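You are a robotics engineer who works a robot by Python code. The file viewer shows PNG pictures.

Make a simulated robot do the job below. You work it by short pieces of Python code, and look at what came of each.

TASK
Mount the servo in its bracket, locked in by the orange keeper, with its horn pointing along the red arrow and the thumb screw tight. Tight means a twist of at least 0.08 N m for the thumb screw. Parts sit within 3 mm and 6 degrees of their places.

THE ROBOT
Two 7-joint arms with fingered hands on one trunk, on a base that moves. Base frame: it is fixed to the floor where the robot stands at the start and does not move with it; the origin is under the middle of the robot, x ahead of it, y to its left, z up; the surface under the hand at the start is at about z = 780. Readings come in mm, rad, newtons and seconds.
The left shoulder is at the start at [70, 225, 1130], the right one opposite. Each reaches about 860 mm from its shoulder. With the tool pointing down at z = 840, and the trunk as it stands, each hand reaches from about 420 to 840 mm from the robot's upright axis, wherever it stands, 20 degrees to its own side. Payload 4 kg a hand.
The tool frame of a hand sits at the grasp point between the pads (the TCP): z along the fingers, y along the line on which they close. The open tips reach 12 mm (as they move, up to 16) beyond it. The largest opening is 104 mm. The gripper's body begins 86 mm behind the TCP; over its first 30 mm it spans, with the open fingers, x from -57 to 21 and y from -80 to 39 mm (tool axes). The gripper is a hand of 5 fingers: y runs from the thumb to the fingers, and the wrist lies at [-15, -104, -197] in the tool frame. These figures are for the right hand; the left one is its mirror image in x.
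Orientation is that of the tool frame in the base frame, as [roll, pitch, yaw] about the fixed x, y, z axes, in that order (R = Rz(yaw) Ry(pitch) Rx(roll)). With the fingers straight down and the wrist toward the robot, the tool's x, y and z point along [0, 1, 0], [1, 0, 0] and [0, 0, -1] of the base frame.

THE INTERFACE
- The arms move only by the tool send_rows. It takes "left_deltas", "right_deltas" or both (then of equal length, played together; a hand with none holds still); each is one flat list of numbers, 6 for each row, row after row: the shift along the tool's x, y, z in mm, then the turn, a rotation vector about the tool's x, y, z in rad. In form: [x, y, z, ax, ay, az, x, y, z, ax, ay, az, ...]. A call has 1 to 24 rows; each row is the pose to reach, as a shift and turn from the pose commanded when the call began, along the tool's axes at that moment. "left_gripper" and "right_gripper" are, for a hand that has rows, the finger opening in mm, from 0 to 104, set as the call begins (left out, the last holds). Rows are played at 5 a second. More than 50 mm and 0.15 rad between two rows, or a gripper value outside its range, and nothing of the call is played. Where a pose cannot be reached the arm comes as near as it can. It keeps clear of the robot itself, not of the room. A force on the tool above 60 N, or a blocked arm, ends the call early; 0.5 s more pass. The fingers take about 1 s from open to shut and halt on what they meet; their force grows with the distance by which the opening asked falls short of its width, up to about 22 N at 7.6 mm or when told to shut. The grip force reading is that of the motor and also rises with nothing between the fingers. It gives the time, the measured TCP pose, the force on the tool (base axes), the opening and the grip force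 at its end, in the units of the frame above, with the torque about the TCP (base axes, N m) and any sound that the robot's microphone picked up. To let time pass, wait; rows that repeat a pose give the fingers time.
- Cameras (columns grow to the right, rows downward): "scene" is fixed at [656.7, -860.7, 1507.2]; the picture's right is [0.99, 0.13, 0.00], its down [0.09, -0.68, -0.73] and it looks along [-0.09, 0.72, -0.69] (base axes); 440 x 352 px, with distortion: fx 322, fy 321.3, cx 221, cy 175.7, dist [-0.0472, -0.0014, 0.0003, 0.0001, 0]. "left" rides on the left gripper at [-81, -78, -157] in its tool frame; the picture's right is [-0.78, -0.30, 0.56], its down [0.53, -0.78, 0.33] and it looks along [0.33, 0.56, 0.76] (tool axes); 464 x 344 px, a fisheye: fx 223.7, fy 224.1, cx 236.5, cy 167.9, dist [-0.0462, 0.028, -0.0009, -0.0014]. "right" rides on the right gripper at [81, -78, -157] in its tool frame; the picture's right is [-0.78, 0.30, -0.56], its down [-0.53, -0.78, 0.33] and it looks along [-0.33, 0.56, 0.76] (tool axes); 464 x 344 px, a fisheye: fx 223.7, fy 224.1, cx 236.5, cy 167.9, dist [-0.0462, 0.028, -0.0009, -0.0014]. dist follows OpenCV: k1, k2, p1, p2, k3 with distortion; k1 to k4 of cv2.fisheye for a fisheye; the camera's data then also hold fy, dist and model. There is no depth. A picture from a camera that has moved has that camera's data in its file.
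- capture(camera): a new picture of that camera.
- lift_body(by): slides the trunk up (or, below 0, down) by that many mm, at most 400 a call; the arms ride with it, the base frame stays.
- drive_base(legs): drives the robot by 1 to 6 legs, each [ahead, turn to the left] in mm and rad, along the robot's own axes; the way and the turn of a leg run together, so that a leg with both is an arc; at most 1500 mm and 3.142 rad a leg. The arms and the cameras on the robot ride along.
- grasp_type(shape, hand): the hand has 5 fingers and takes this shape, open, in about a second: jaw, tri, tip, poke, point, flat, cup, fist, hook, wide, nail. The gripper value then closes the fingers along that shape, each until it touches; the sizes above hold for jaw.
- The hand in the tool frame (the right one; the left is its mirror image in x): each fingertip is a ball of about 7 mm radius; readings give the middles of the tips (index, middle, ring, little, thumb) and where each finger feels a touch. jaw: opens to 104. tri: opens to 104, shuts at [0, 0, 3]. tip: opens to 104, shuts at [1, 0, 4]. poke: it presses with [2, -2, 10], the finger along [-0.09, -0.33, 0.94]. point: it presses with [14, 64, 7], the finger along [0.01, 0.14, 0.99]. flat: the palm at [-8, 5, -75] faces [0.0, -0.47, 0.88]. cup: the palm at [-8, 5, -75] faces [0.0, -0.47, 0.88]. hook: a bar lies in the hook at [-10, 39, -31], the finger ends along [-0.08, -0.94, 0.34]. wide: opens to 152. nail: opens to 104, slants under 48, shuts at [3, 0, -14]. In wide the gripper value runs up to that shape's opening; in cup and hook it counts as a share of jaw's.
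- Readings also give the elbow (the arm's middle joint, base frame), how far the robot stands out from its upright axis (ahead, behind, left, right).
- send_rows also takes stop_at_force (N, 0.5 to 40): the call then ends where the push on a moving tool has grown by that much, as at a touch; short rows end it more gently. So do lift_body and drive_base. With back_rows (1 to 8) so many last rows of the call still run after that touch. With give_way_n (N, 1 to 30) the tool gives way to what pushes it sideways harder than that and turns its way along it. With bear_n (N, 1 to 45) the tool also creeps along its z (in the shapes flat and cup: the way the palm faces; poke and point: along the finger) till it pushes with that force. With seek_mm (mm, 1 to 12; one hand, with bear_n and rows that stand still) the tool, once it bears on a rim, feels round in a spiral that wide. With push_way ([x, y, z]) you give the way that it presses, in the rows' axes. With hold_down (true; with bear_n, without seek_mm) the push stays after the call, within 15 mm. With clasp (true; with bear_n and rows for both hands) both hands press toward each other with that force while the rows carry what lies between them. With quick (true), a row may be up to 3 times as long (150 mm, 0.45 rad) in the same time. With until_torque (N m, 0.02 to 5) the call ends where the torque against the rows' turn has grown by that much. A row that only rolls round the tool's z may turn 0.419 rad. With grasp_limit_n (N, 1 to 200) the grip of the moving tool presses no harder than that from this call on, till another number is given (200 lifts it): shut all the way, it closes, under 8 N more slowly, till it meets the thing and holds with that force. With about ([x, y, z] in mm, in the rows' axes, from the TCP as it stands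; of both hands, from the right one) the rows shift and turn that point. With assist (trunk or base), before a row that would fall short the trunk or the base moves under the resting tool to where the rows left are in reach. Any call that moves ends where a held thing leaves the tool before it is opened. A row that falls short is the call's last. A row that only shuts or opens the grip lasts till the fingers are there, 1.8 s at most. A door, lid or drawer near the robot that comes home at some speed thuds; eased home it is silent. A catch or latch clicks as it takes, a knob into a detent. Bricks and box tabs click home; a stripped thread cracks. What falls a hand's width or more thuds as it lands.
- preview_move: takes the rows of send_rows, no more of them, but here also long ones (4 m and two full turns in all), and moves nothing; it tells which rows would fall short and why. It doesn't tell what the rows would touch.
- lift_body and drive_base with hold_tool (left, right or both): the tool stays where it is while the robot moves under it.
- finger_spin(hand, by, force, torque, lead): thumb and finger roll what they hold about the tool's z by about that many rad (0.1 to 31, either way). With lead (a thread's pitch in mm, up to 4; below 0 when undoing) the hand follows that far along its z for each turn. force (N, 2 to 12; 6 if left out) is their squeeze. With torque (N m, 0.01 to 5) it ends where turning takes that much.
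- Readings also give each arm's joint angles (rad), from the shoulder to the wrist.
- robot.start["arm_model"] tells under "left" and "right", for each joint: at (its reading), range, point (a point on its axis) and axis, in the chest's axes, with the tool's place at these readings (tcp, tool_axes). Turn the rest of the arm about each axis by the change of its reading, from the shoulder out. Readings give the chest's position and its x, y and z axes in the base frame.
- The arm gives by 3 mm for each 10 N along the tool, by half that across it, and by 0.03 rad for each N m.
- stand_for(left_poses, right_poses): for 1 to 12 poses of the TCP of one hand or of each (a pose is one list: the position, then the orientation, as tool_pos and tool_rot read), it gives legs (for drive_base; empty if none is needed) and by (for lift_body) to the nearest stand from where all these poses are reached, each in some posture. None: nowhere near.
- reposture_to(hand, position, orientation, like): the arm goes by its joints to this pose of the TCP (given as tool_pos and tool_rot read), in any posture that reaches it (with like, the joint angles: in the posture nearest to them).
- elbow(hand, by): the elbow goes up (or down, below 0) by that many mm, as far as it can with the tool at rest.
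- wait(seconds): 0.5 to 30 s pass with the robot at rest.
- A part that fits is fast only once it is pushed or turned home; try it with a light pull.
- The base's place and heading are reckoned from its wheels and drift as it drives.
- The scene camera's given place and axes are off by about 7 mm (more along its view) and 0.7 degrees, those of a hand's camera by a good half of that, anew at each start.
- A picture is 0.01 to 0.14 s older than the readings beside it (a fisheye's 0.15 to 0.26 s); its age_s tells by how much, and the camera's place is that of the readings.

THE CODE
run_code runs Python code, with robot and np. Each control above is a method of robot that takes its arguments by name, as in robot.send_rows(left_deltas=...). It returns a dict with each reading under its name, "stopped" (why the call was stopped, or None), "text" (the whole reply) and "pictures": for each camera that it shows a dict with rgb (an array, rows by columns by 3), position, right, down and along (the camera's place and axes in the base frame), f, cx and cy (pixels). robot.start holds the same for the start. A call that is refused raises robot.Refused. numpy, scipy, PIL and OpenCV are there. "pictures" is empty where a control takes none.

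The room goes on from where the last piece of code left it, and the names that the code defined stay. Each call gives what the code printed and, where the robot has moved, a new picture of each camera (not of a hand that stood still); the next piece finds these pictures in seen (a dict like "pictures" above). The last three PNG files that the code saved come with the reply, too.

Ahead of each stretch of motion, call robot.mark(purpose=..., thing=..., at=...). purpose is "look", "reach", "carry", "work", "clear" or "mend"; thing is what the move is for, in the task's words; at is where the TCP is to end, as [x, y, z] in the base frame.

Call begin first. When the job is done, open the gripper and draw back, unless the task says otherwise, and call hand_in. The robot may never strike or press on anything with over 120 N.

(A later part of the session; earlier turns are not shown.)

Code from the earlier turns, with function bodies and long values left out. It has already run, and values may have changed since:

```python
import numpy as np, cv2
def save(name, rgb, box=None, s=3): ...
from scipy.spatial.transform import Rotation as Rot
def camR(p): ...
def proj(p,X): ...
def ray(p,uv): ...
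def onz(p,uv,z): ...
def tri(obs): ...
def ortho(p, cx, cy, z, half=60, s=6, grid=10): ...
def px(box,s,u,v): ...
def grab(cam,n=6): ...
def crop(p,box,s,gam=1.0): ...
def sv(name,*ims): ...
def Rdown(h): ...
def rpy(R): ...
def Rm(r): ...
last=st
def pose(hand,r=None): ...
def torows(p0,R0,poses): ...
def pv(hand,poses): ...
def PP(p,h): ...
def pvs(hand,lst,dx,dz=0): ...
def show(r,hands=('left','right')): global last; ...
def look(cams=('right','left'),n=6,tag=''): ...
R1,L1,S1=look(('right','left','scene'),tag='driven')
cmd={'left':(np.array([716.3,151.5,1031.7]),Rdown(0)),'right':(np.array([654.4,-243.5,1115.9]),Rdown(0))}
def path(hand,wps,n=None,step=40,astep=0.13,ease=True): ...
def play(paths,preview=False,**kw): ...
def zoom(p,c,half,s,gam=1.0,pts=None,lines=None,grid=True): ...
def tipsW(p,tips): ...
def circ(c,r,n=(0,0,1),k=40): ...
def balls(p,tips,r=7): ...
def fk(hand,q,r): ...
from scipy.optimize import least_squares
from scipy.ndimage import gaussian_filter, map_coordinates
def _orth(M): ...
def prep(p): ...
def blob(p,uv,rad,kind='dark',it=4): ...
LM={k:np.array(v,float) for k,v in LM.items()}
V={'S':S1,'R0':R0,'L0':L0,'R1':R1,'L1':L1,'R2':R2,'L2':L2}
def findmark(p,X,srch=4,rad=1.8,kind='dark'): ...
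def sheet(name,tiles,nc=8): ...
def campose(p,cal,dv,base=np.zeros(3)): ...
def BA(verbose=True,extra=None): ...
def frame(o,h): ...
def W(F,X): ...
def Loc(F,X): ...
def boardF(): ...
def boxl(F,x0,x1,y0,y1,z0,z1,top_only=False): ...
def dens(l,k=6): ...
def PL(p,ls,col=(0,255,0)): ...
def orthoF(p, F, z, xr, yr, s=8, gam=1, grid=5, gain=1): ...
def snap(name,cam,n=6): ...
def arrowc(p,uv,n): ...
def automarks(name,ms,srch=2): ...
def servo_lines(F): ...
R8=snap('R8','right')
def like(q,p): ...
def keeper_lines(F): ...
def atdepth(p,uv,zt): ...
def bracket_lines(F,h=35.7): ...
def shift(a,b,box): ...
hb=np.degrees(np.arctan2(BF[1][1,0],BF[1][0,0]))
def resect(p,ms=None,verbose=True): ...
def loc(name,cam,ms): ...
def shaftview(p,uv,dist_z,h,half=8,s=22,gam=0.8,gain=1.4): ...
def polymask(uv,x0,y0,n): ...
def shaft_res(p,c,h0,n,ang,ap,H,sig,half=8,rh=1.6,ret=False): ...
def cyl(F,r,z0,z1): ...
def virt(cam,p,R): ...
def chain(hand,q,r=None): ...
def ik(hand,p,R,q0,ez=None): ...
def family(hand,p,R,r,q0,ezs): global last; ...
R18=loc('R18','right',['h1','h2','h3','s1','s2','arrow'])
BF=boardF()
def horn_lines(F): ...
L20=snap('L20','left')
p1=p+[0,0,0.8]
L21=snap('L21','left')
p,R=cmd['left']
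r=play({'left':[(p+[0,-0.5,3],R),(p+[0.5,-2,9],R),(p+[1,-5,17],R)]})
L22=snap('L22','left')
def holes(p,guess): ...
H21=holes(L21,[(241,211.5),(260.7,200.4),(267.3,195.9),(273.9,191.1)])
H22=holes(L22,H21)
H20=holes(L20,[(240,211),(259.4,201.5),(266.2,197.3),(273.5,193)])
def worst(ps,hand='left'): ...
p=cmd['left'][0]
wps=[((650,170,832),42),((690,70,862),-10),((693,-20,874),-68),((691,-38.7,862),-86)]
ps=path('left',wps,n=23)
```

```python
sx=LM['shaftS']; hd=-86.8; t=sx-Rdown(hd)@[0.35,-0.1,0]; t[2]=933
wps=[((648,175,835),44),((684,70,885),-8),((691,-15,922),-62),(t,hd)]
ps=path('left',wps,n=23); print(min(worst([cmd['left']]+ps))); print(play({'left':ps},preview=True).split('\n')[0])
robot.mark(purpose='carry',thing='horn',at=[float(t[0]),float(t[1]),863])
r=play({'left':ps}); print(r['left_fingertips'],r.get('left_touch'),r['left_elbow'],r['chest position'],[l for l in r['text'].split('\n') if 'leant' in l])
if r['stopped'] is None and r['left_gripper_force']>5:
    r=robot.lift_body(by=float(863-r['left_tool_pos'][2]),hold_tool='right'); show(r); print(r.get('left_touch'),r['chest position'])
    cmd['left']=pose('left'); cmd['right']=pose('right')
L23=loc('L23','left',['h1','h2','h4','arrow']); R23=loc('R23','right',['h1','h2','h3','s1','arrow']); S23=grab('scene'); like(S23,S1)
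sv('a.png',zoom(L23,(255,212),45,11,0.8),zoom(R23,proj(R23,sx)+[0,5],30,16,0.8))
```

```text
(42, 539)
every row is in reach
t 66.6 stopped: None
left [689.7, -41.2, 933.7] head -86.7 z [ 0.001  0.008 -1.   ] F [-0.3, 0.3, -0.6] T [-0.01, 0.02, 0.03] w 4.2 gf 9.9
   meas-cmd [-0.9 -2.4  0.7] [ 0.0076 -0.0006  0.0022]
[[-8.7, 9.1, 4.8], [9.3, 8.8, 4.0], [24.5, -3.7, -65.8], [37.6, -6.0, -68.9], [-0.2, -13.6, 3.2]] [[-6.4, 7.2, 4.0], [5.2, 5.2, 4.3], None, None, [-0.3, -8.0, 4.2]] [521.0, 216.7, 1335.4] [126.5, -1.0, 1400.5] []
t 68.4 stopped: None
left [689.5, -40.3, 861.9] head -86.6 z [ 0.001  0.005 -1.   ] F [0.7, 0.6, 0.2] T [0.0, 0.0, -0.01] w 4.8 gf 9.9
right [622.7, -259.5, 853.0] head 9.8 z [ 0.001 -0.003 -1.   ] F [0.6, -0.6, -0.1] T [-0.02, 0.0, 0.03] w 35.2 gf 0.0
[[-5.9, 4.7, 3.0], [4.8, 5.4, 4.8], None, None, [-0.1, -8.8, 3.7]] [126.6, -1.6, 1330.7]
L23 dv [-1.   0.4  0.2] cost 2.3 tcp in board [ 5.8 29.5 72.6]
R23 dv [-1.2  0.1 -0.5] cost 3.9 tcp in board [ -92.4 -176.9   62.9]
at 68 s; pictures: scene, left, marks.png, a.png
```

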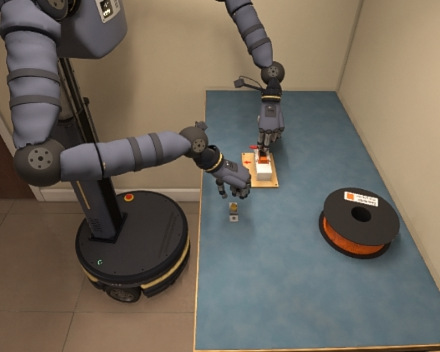

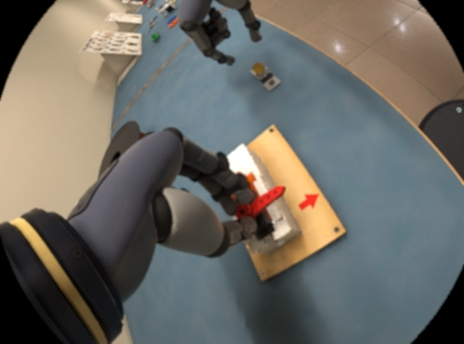

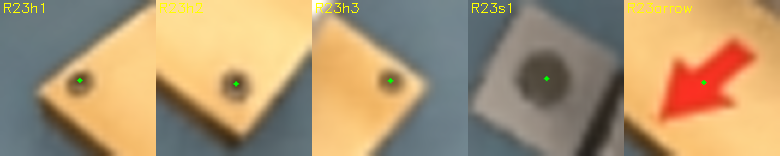

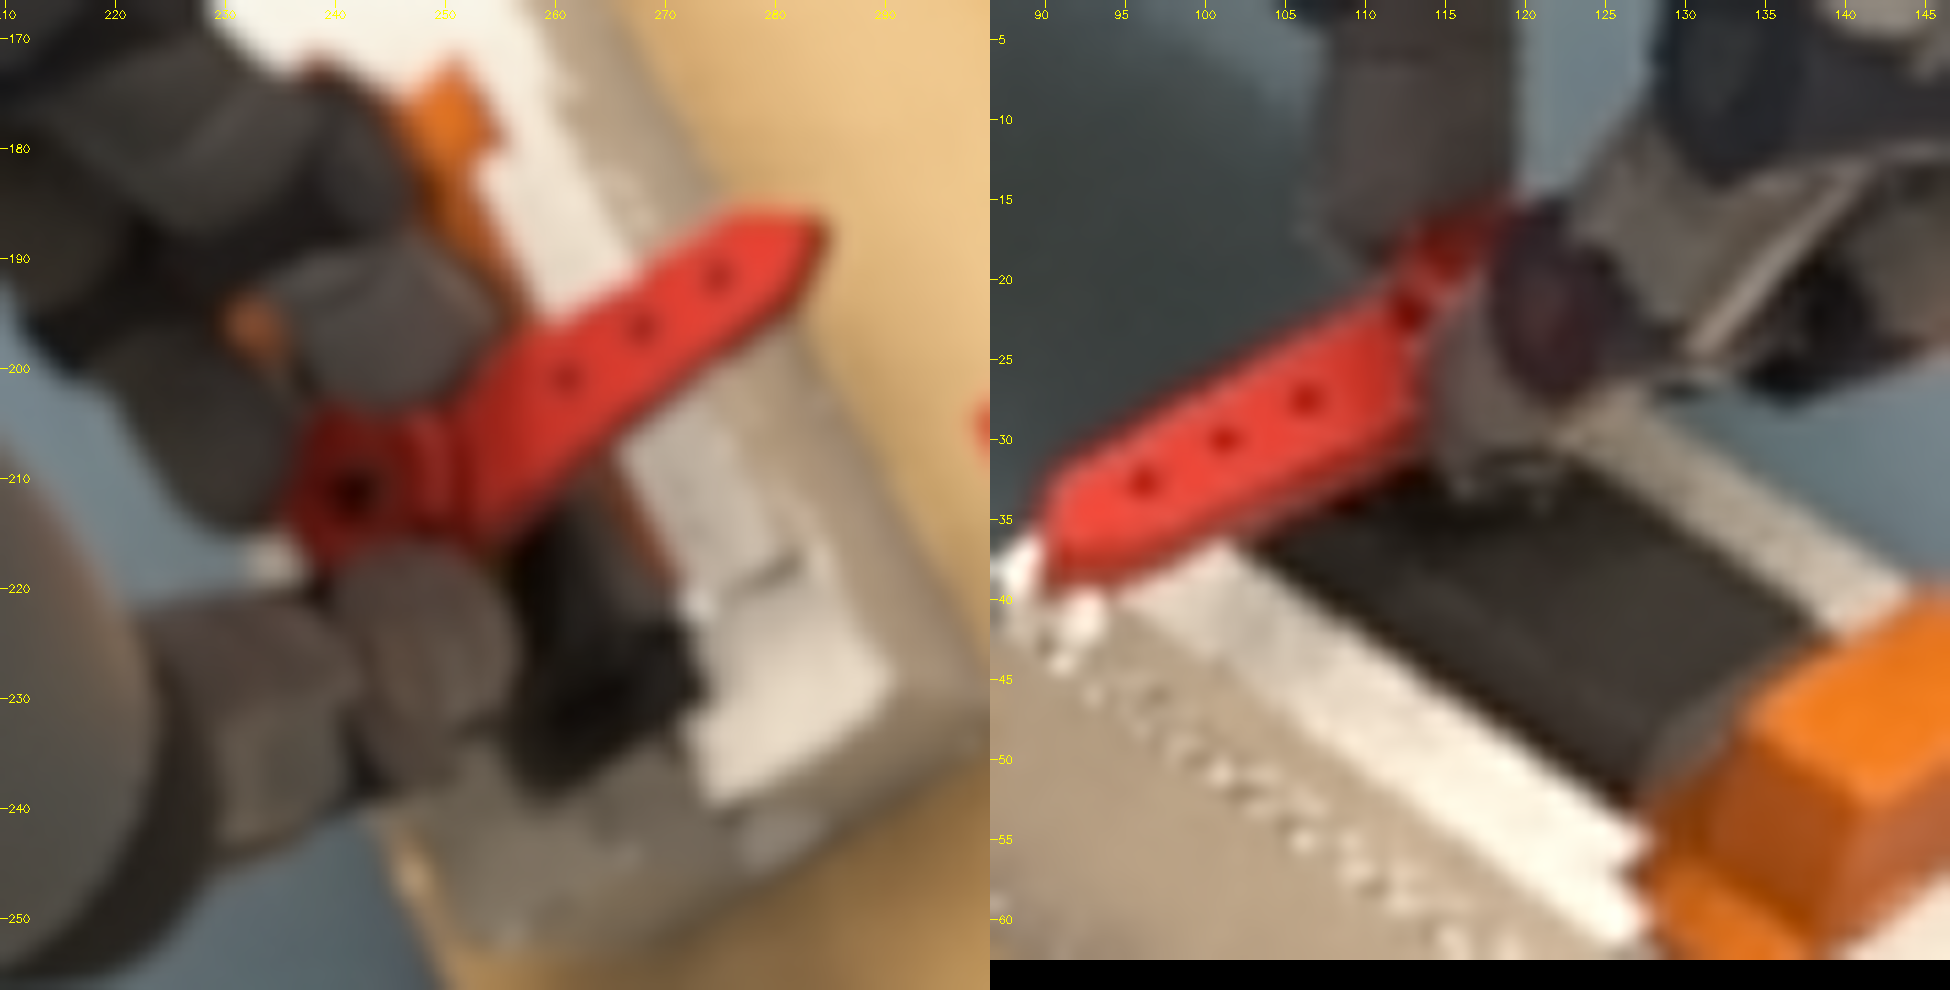

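```python
HL=holes(L23,[(261,201),(267.8,196.2),(274.5,191.5)]); HR=holes(R23,[(106.3,27.5),(101.2,30.1),(96.2,32.7)])
hubL=blob(L23,(241.6,211.3),2.5,'darkred')
def hornfit(obs,hubobs=(),z0=None,verbose=True):
    def pts(x):
        F=frame(W(BF,x[:3]),hb+180+x[3]); d=np.array([18,25,32.])*x[5]; return W(F,np.c_[d,0*d,d*np.tan(np.radians(x[4]))]),W(F,[0,0,4.3])
    def res(x):
        P,h=pts(x); return np.concatenate([((proj(p,P)-u)/0.15).ravel() for p,u in obs]+[(proj(p,h)-u)/0.5 for p,u in hubobs]+[[x[4]/3,(x[5]-1.0)/0.01]]+([[(x[2]-z0[0])/z0[1]]] if z0 else []))
    s=least_squares(res,[8,31,60,0,0,1]); sd=np.sqrt(np.diag(np.linalg.inv(s.jac.T@s.jac)))
    if verbose: print('hub x,y, arm-top z, yaw, pitch, scale',s.x.round(2),'sd',sd.round(2),'cost %.1f'%s.cost)
    return s.x
hb=np.degrees(np.arctan2(BF[1][1,0],BF[1][0,0]))
for a,b_ in zip(HL,HR):
    X,e=tri([(L23,a),(R23,b_)]); print(Loc(BF,X).round(2),e)
hx=hornfit([(L23,HL),(R23,HR)],[(L23,hubL)])
print('shaft',Loc(BF,LM['shaftS']),'arrow',Loc(BF,LM['arrow']))
def shaft_lines(x,y,z): 
    F=frame(W(BF,[x,y,0]),hb); return cyl(F,3.6,z-6.3,z)+[W(F,circ([0,0,z-6.5],8.3))]+boxl(F,-9.7,9.7,-29.7,9.7,0,z-9.3,True)
sv('a.png',zoom(R18,proj(R18,sx)+[3,6],20,22,0.6,lines=PL(R18,shaft_lines(8.6,32,53.8))),zoom(R8,proj(R8,sx)+[3,3],25,18,0.6,lines=PL(R8,shaft_lines(8.6,32,53.8))))
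```

```text
[-12.47  30.67  65.4 ] [array([ 0.06, -0.  ]), array([ 0.04, -0.02])]
[-19.74  31.04  65.54] [array([ 0.1, -0. ]), array([ 0.07, -0.04])]
[-26.76  31.32  65.62] [array([ 0.02, -0.  ]), array([ 0.01, -0.01])]
hub x,y, arm-top z, yaw, pitch, scale [ 5.54 29.96 65.36 -2.39  0.37  1.01] sd [0.2  0.27 0.4  0.59 0.88 0.01] cost 2.0
shaft [ 8.59522137 31.56581082 53.7521432 ] arrow [-37.16405259  31.89608561  -0.8265435 ]
at 68 s; pictures: a.png
```

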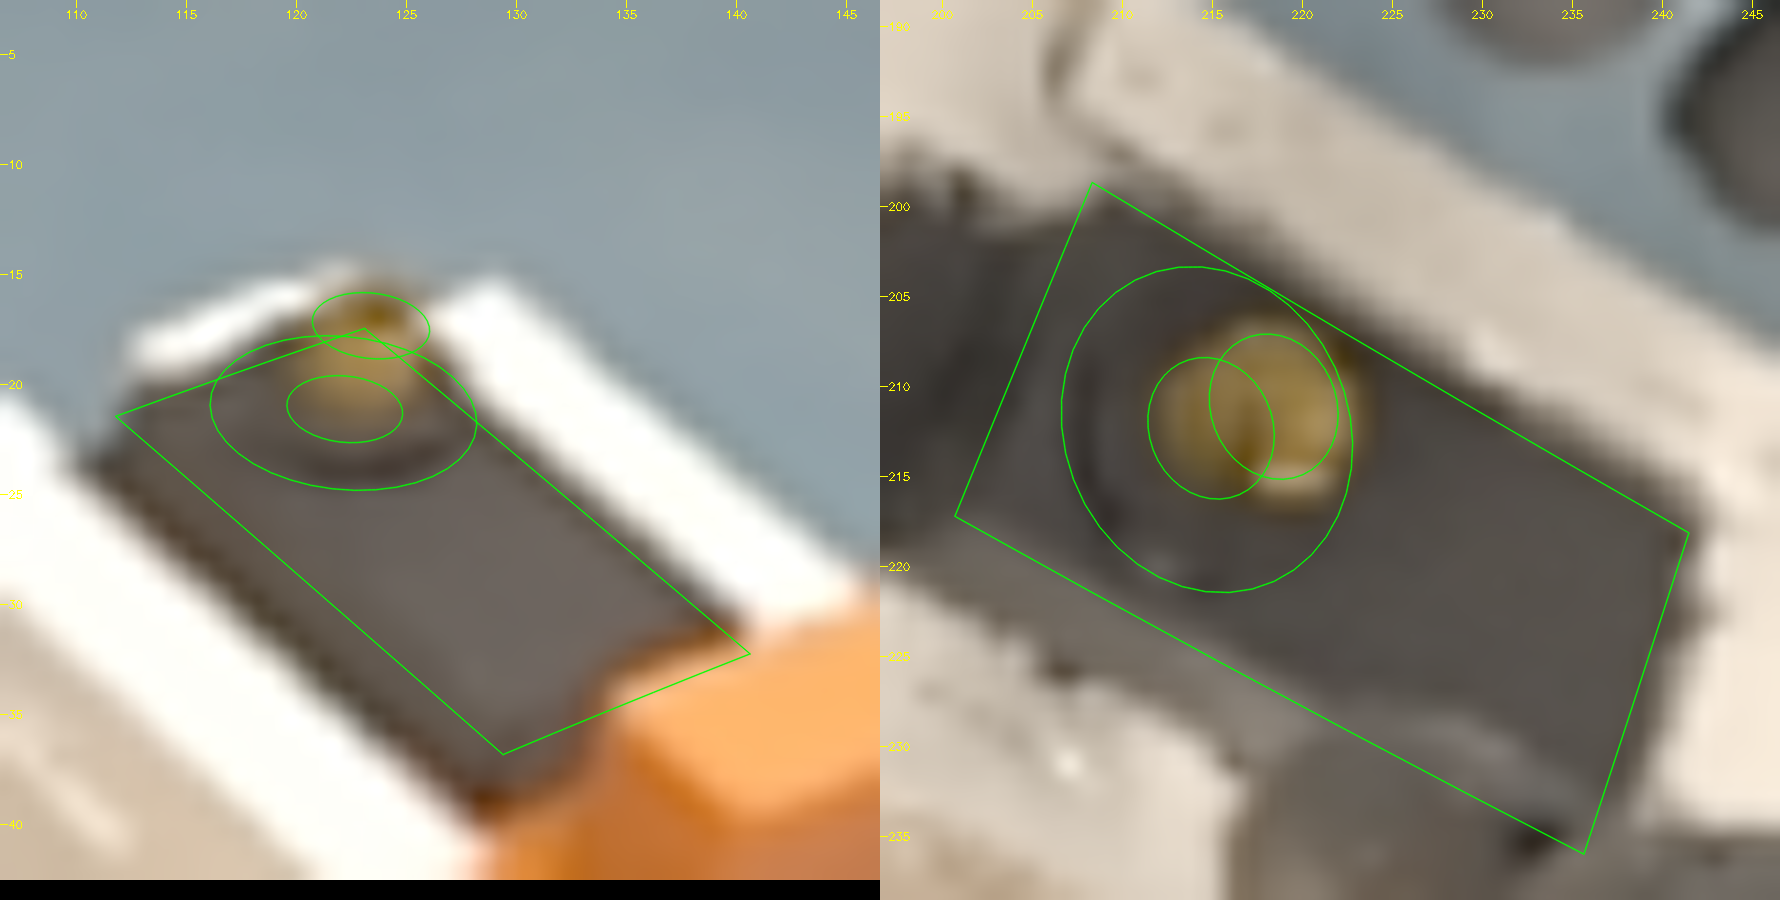

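```python
SX=np.array([8.65,32.0,54.5])
p,R=cmd['left']; d=BF[1]@np.r_[SX[:2]-hx[:2],-3.5]; Rn=Rot.from_rotvec([0,0,np.radians(-hx[3])]).as_matrix()@Rot.from_rotvec([-0.004,0,0]).as_matrix()@R
print(Rn[:,2])
robot.mark(purpose='carry',thing='horn',at=[float(x) for x in p+d])
r=play({'left':[(p+d*[0.7,0.7,0.5],Rn),(p+d,Rn)]})
def horn_now(n,HLg,HRp):
    global HL,HR
    Ln=loc('L%d'%n,'left',['h1','h2','h4','arrow']); Rn_=loc('R%d'%n,'right',['h1','h2','h3','s1','arrow'])
    F=frame(W(BF,HRp[:3]),hb+180+HRp[3]); P=W(F,[[18.2,0,0],[25.25,0,0],[32.3,0,0]])
    HL=holes(Ln,HLg if HLg is not None else proj(Ln,P)); 
    g=proj(Rn_,P); best=None
    a=gaussian_filter(Rn_['rgbf'][...,0],0.7)-gaussian_filter(Rn_['rgbf'][...,0],1.8)
    for dx in np.arange(-2.5,2.6,0.5):
        for dy in np.arange(-4,4.1,0.5):
            v=map_coordinates(a,[g[:,1]+dy,g[:,0]+dx],order=1).max()
            if best is None or v<best[0]: best=(v,dx,dy)
    HR=holes(Rn_,g+best[1:])
    x=hornfit([(Ln,HL),(Rn_,HR)])
    sv('a.png',zoom(Ln,(255,212),45,11,0.8,pts=HL),zoom(Rn_,proj(Rn_,sx)+[-5,5],30,16,0.8,pts=HR))
    return x
hx=horn_now(24,HL,[SX[0],SX[1],62,0])
```

```text
[ 6.95355904e-04  6.73875297e-04 -9.99999531e-01]
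t 69.3 stopped: None
left [692.1, -39.6, 859.4] head -84.2 z [ 0.001 -0.001 -1.   ] F [-0.3, -0.1, -0.4] T [0.0, 0.0, -0.02] w 4.9 gf 10.1
   meas-cmd [-0.2 -1.8  1. ] [-0.0022 -0.0005 -0.0006]
L24 dv [-1.3  1.   0.7] cost 47.9 tcp in board [ 8.9 31.8 70.2]
R24 dv [-1.1  0.2 -1. ] cost 5.2 tcp in board [ -92.4 -176.9   62. ]
hub x,y, arm-top z, yaw, pitch, scale [ 4.29 37.72 68.03  1.28 10.28  0.95] sd [0.21 0.29 0.41 0.69 0.91 0.01] cost 314.2
at 69 s; pictures: scene, left, marks.png, a.png
```

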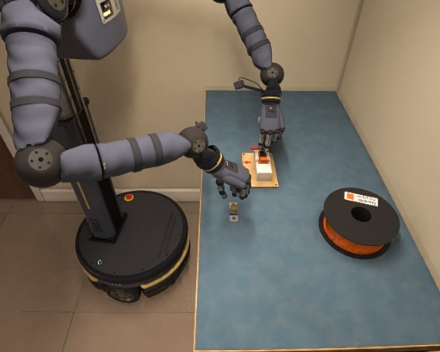

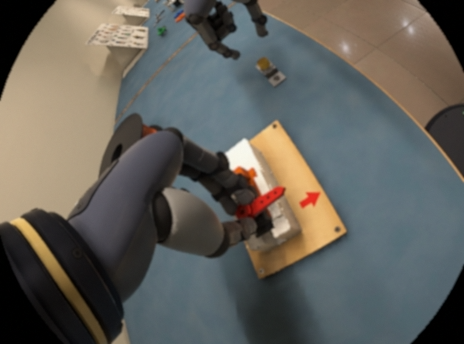

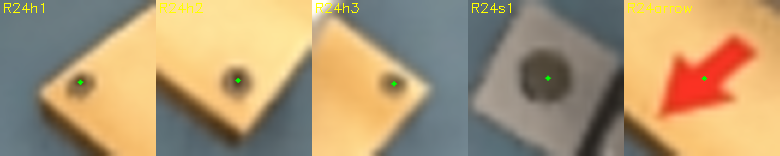

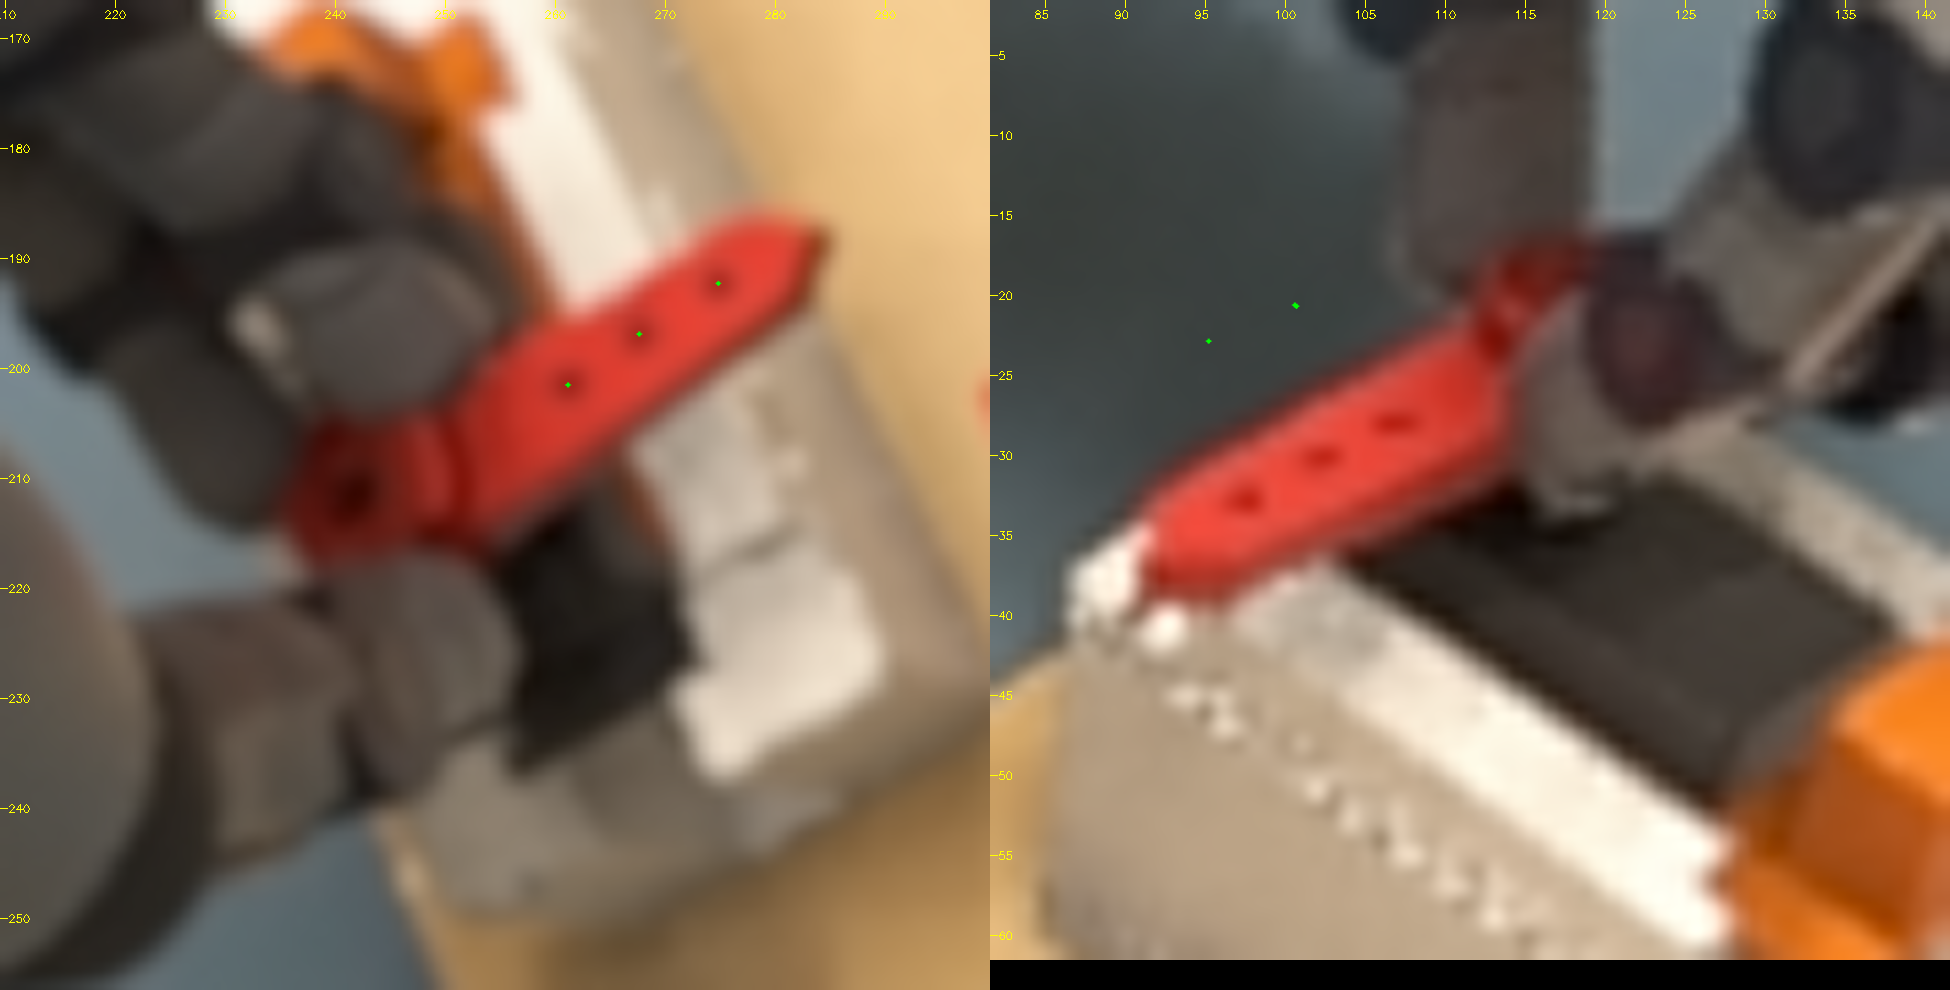

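```python
L24,R24=V['L24'],V['R24']
def findh(p,m):
    uv=proj(p,LM[m]); a=p['rgbf'][...,0]; g=gaussian_filter(a,1.0)-gaussian_filter(a,2.0); x,y=np.round(uv).astype(int); w=g[y-2:y+3,x-2:x+3]; j,i=np.unravel_index(w.argmin(),w.shape)
    sc=p['f']/np.linalg.norm(LM[m]-p['position']); return blob(p,(x-2+i,y-2+j),max(1.6,2.6*sc),'darkred',it=3)
for m in ('h1','h2','h4'): L24['obs'][m]=findh(L24,m)
resect(L24); print({m:(proj(L24,LM[m])-u).round(2) for m,u in L24['obs'].items()})
HL=holes(L24,[(261.1,201.4),(267.6,196.9),(274.8,192.2)]); HR=holes(R24,[(106.8,28),(102.2,30.1),(97.5,32.7)])
hx=hornfit([(L24,HL),(R24,HR)],[(L24,blob(L24,(241.8,211.6),2.2,'darkred'))])
print(((W(BF,hx[:3])-L24['tp'])@L24['tR']).round(2))
```

```text
L24 dv [-1.3  0.5 -1.3] cost 4.4 tcp in board [ 8.8 31.3 68.2]
{'h1': array([-0.11, -0.02]), 'h2': array([-0.05, -0.03]), 'h4': array([0.34, 0.05]), 'arrow': array([-0.03,  0.06])}
hub x,y, arm-top z, yaw, pitch, scale [ 8.52 32.04 60.73 -0.69  2.1   1.  ] sd [0.2  0.27 0.41 0.6  0.89 0.01] cost 2.9
[-0.31 -0.77  7.48]
at 69 s; pictures: none, as the robot has not moved
```

```python
p,R=cmd['left']; Rn=Rot.from_rotvec([0,0,np.radians(0.6)]).as_matrix()@R
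ps=[(p+[0.1,0,-d],Rn) for d in (1,2,3,4,5,6,7,8,9,10,11)]
robot.mark(purpose='carry',thing='horn',at=[float(x) for x in p+[0,0,-8]])
r=play({'left':ps},stop_at_force=4); print(r['left_fingertips'],r.get('left_touch'),[l for l in r['text'].split('\n') if 'sound' in l or 'click' in l])
def loc2(name,cam,hs,other=()):
    p=snap(name,cam)
    for it in range(2):
        automarks(name,list(other))
        for m in hs: p['obs'][m]=findh(p,m)
        resect(p,verbose=it==1)
    return p
L25=loc2('L25','left',['h1','h2','h4'],['arrow']); R25=loc2('R25','right',['h1','h2','h3'],['s1','arrow'])
sv('a.png',zoom(L25,(255,212),45,11,0.8),zoom(R25,proj(R25,sx)+[-5,5],30,16,0.8))
```

```text
t 71.8 stopped: stopped in row 10 (left hand): the force on the tool changed by as much as was asked; the commanded pose now lies on the row's line, as far along as the tool got
left [693.8, -39.3, 851.5] head -83.8 z [ 0.002 -0.001 -1.   ] F [0.2, 0.1, 1.8] T [0.02, 0.0, 0.0] w 4.8 gf 9.4
   meas-cmd [0. 0. 0.] [0. 0. 0.]
[[-9.0, 9.9, 3.2], [8.0, 9.0, 3.6], [24.5, -3.7, -65.8], [37.6, -6.0, -68.9], [0.4, -13.7, 4.6]] [[-6.1, 6.3, 3.3], [3.7, 4.7, 6.0], None, None, [-0.4, -7.8, 4.1]] []
L25 dv [-1.   0.4 -0.4] cost 1.8 tcp in board [10.  30.8 61.9]
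R25 dv [-0.7  0.2 -1. ] cost 3.3 tcp in board [ -92.1 -177.    62.1]
at 72 s; pictures: scene, left, a.png
```

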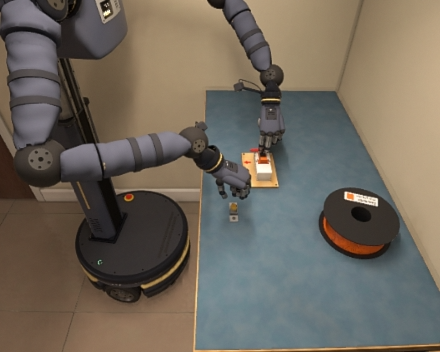

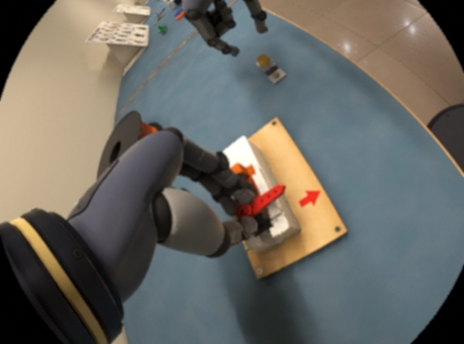

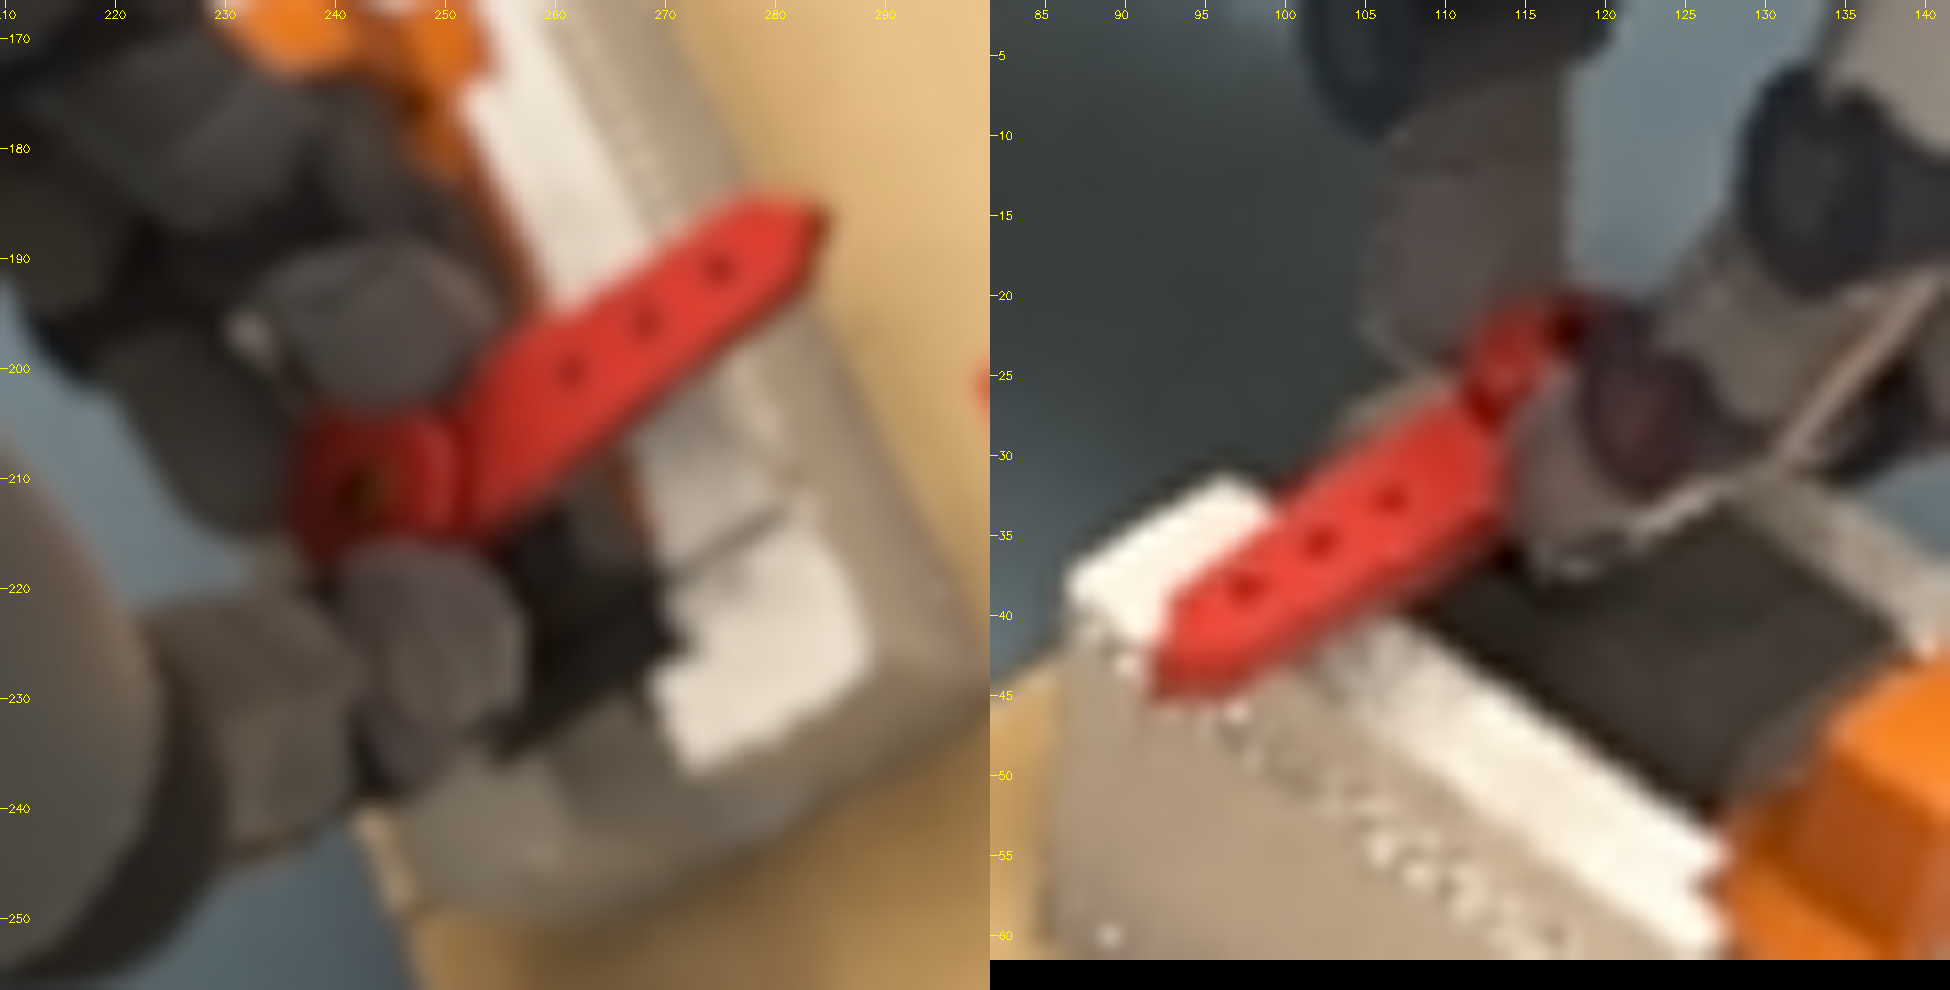

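```python
HL=holes(L25,[(261.4,200.3),(268.1,195.7),(274.9,191)]); HR=holes(R25,[(106.7,32.8),(102.2,35.4),(97.5,38.2)])
hx=hornfit([(L25,HL),(R25,HR)])
hubR=blob(R25,(117.6,22),1.8,'darkred',it=2); print(hubR,Loc(BF,tri([(L25,(242.3,211.2)),(R25,hubR)])[0]))
F=frame(W(BF,hx[:3])-[0,0,3.5],hb+180+hx[3])
sv('a.png',zoom(L25,(255,212),45,11,0.8,lines=PL(L25,horn_lines(F))+PL(L25,shaft_lines(*SX),(255,255,0))),zoom(R25,proj(R25,sx)+[-5,5],30,16,0.8,lines=PL(R25,horn_lines(F))+PL(R25,shaft_lines(*SX),(255,255,0))))
```

```text
hub x,y, arm-top z, yaw, pitch, scale [ 9.   31.32 55.11  0.83  0.61  1.  ] sd [0.21 0.3  0.44 0.68 0.97 0.01] cost 0.4
[118.92995129  22.68436216] [ 9.34074022 31.80214992 59.77259211]
at 72 s; pictures: a.png
```

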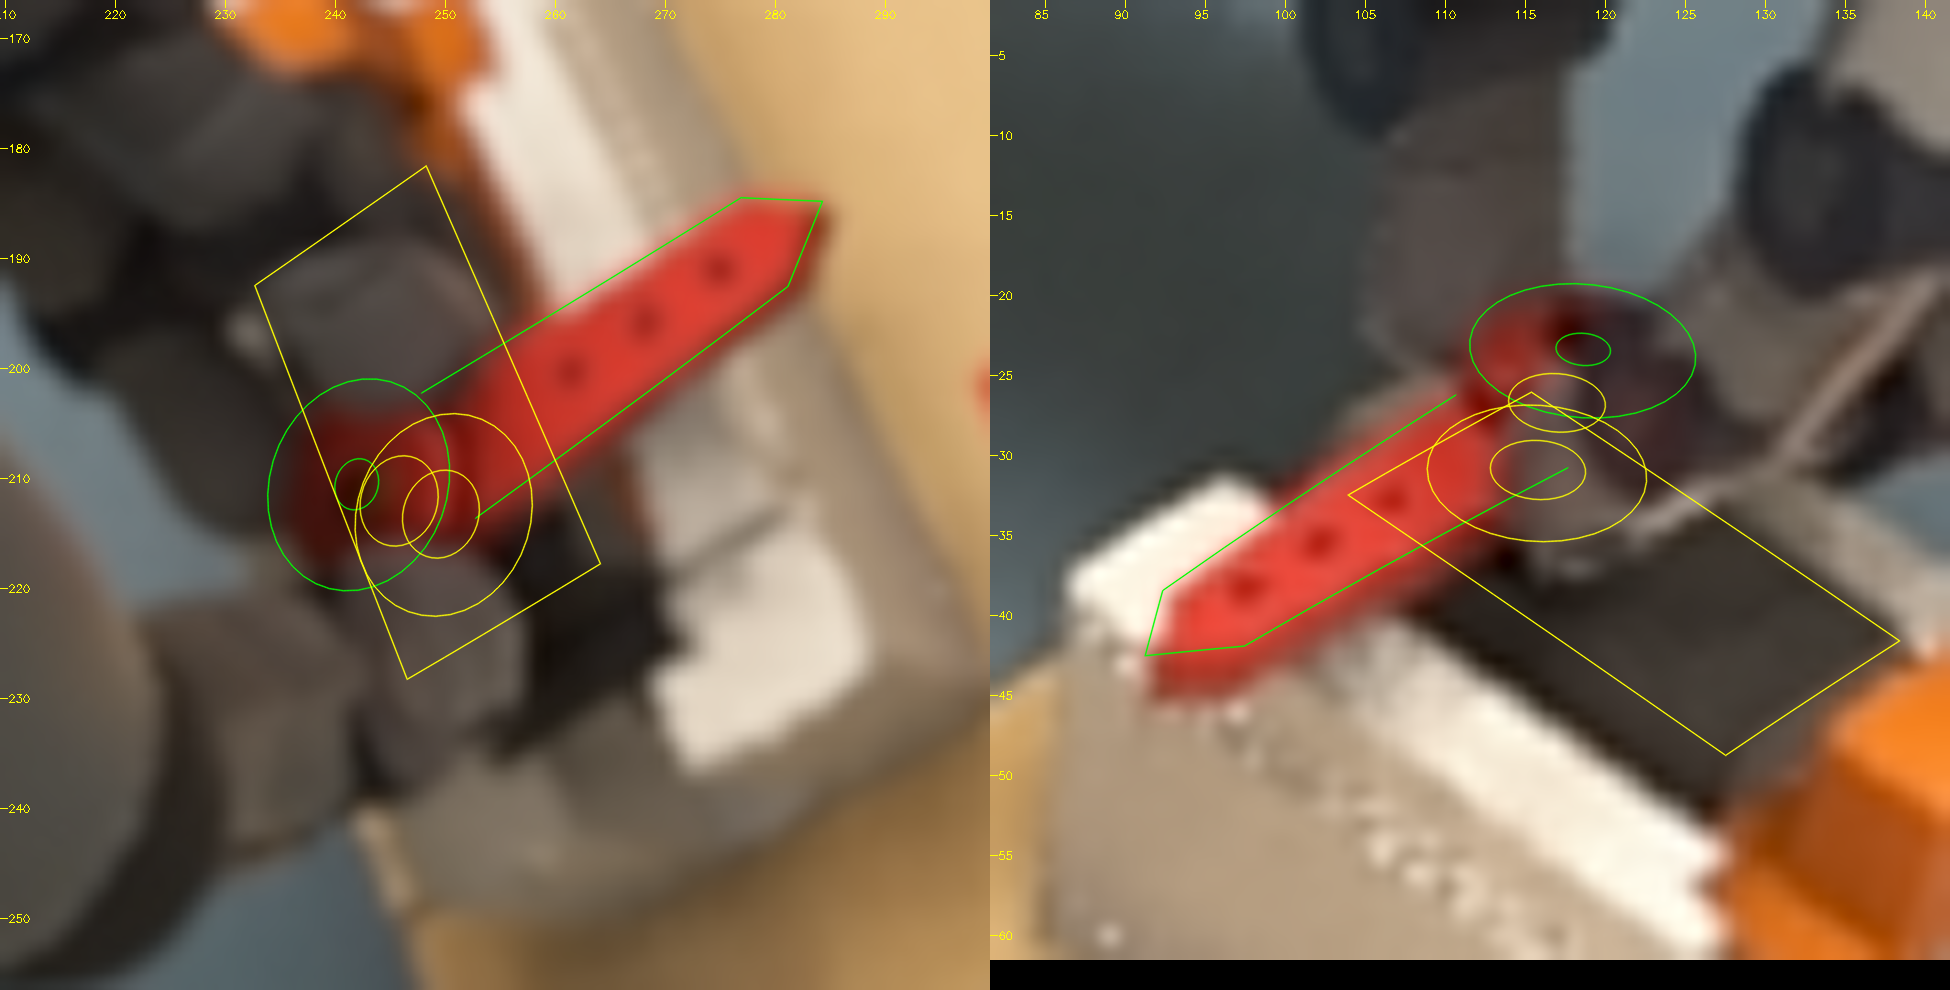

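```python
p,R=cmd['left']
ps=[(p+BF[1]@[-0.3,0.3,-d],R) for d in (1,2,3,4,5,6,7,8)]
robot.mark(purpose='work',thing='horn',at=[float(x) for x in p+[0,0,-3]])
r=play({'left':ps},stop_at_force=10); print(r['left_fingertips'],r.get('left_touch'),[l for l in r['text'].split('\n') if 'sound' in l or 'click' in l])
L26=loc2('L26','left',['h1','h2','h4'],['arrow']); R26=loc2('R26','right',['h1','h2','h3'],['s1','arrow'])
sv('a.png',zoom(L26,(255,212),45,11,0.8),zoom(R26,proj(R26,sx)+[-5,5],30,16,0.8))
```

```text
t 73.8 stopped: stopped in row 7 (left hand): the force on the tool changed by as much as was asked; the commanded pose now lies on the row's line, as far along as the tool got
left [693.6, -39.4, 851.0] head -83.8 z [ 0.002 -0.003 -1.   ] F [-0.2, -0.1, 3.0] T [0.01, 0.06, -0.01] w 4.8 gf 9.7
   meas-cmd [0. 0. 0.] [0. 0. 0.]
[[-8.4, 9.0, 2.9], [7.7, 7.8, 3.8], [24.5, -3.7, -65.8], [37.6, -6.0, -68.9], [0.4, -13.7, 4.6]] [[-5.4, 6.5, 3.9], [5.1, 4.5, 4.7], None, None, [-0.5, -7.8, 3.5]] []
L26 dv [-1.1  0.8 -0.6] cost 2.2 tcp in board [ 9.8 30.8 61.5]
R26 dv [-0.5 -0.2 -0.9] cost 2.7 tcp in board [ -92.2 -177.    62.2]
at 74 s; pictures: scene, a.png
```

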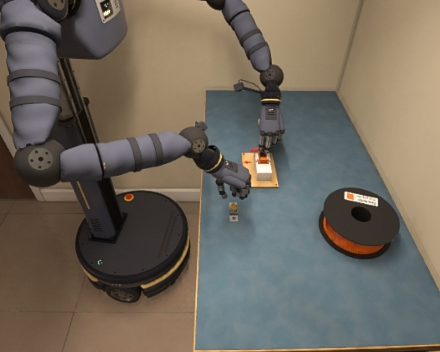

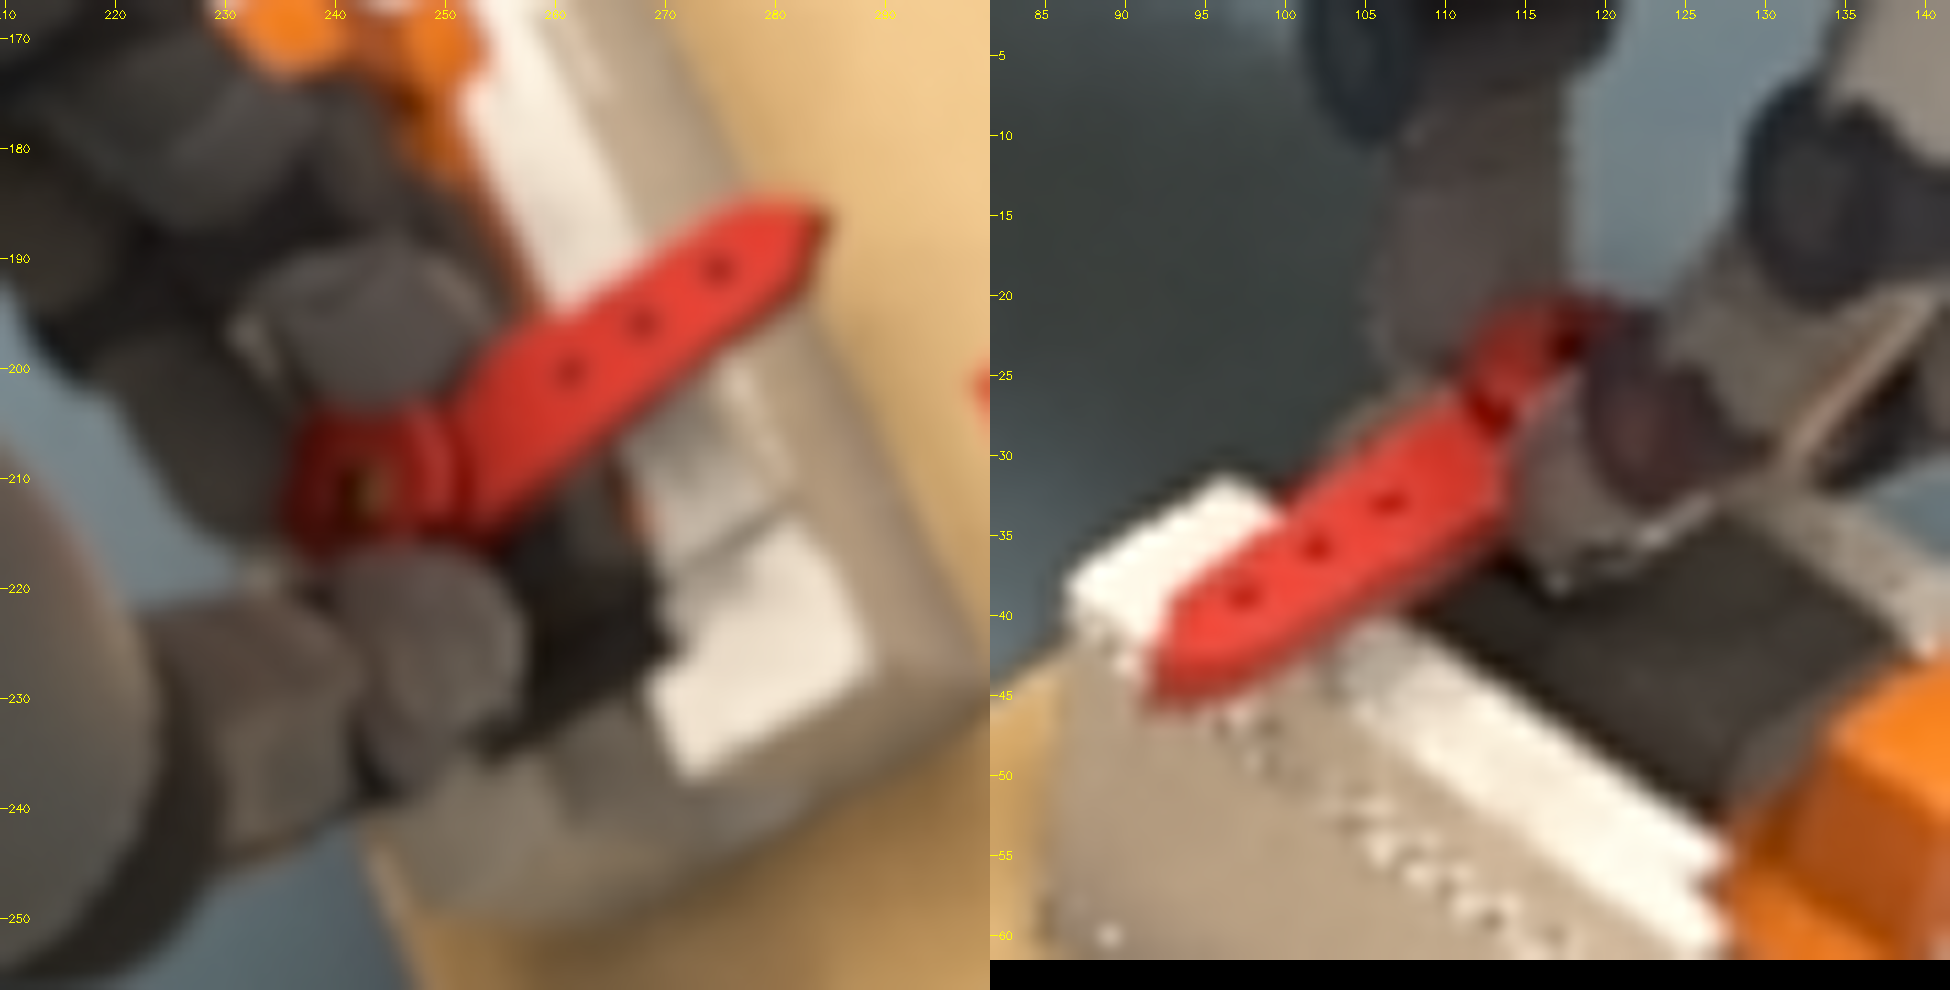

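```python
HL=holes(L26,[(261.4,200.3),(268.1,195.7),(274.9,191)]); HR=holes(R26,[(106.5,33),(102.0,35.8),(97.3,38.8)])
hx=hornfit([(L26,HL),(R26,HR)])
def zz(p,c,half=12,s=20,gain=2.2):
    q=dict(p); q['rgbf']=p['rgbf']*gain; return zoom(q,c,half,s,0.8)
def gch(p,c,half=12,s=20):
    q=dict(p); q['rgbf']=np.repeat(p['rgbf'][...,1:2],3,2)*5; return zoom(q,c,half,s,1)
sheet('a.png',[zz(L20,(241,211),gain=1.6),zz(L24,(241,211)),zz(L25,(241,211)),zz(L26,(241,211)),gch(L20,(241,211)),gch(L24,(241,211)),gch(L25,(241,211)),gch(L26,(241,211))],4)
```

```text
hub x,y, arm-top z, yaw, pitch, scale [ 8.85 31.5  55.    1.15  0.09  1.  ] sd [0.22 0.31 0.44 0.68 0.97 0.01] cost 1.4
at 74 s; pictures: a.png
```

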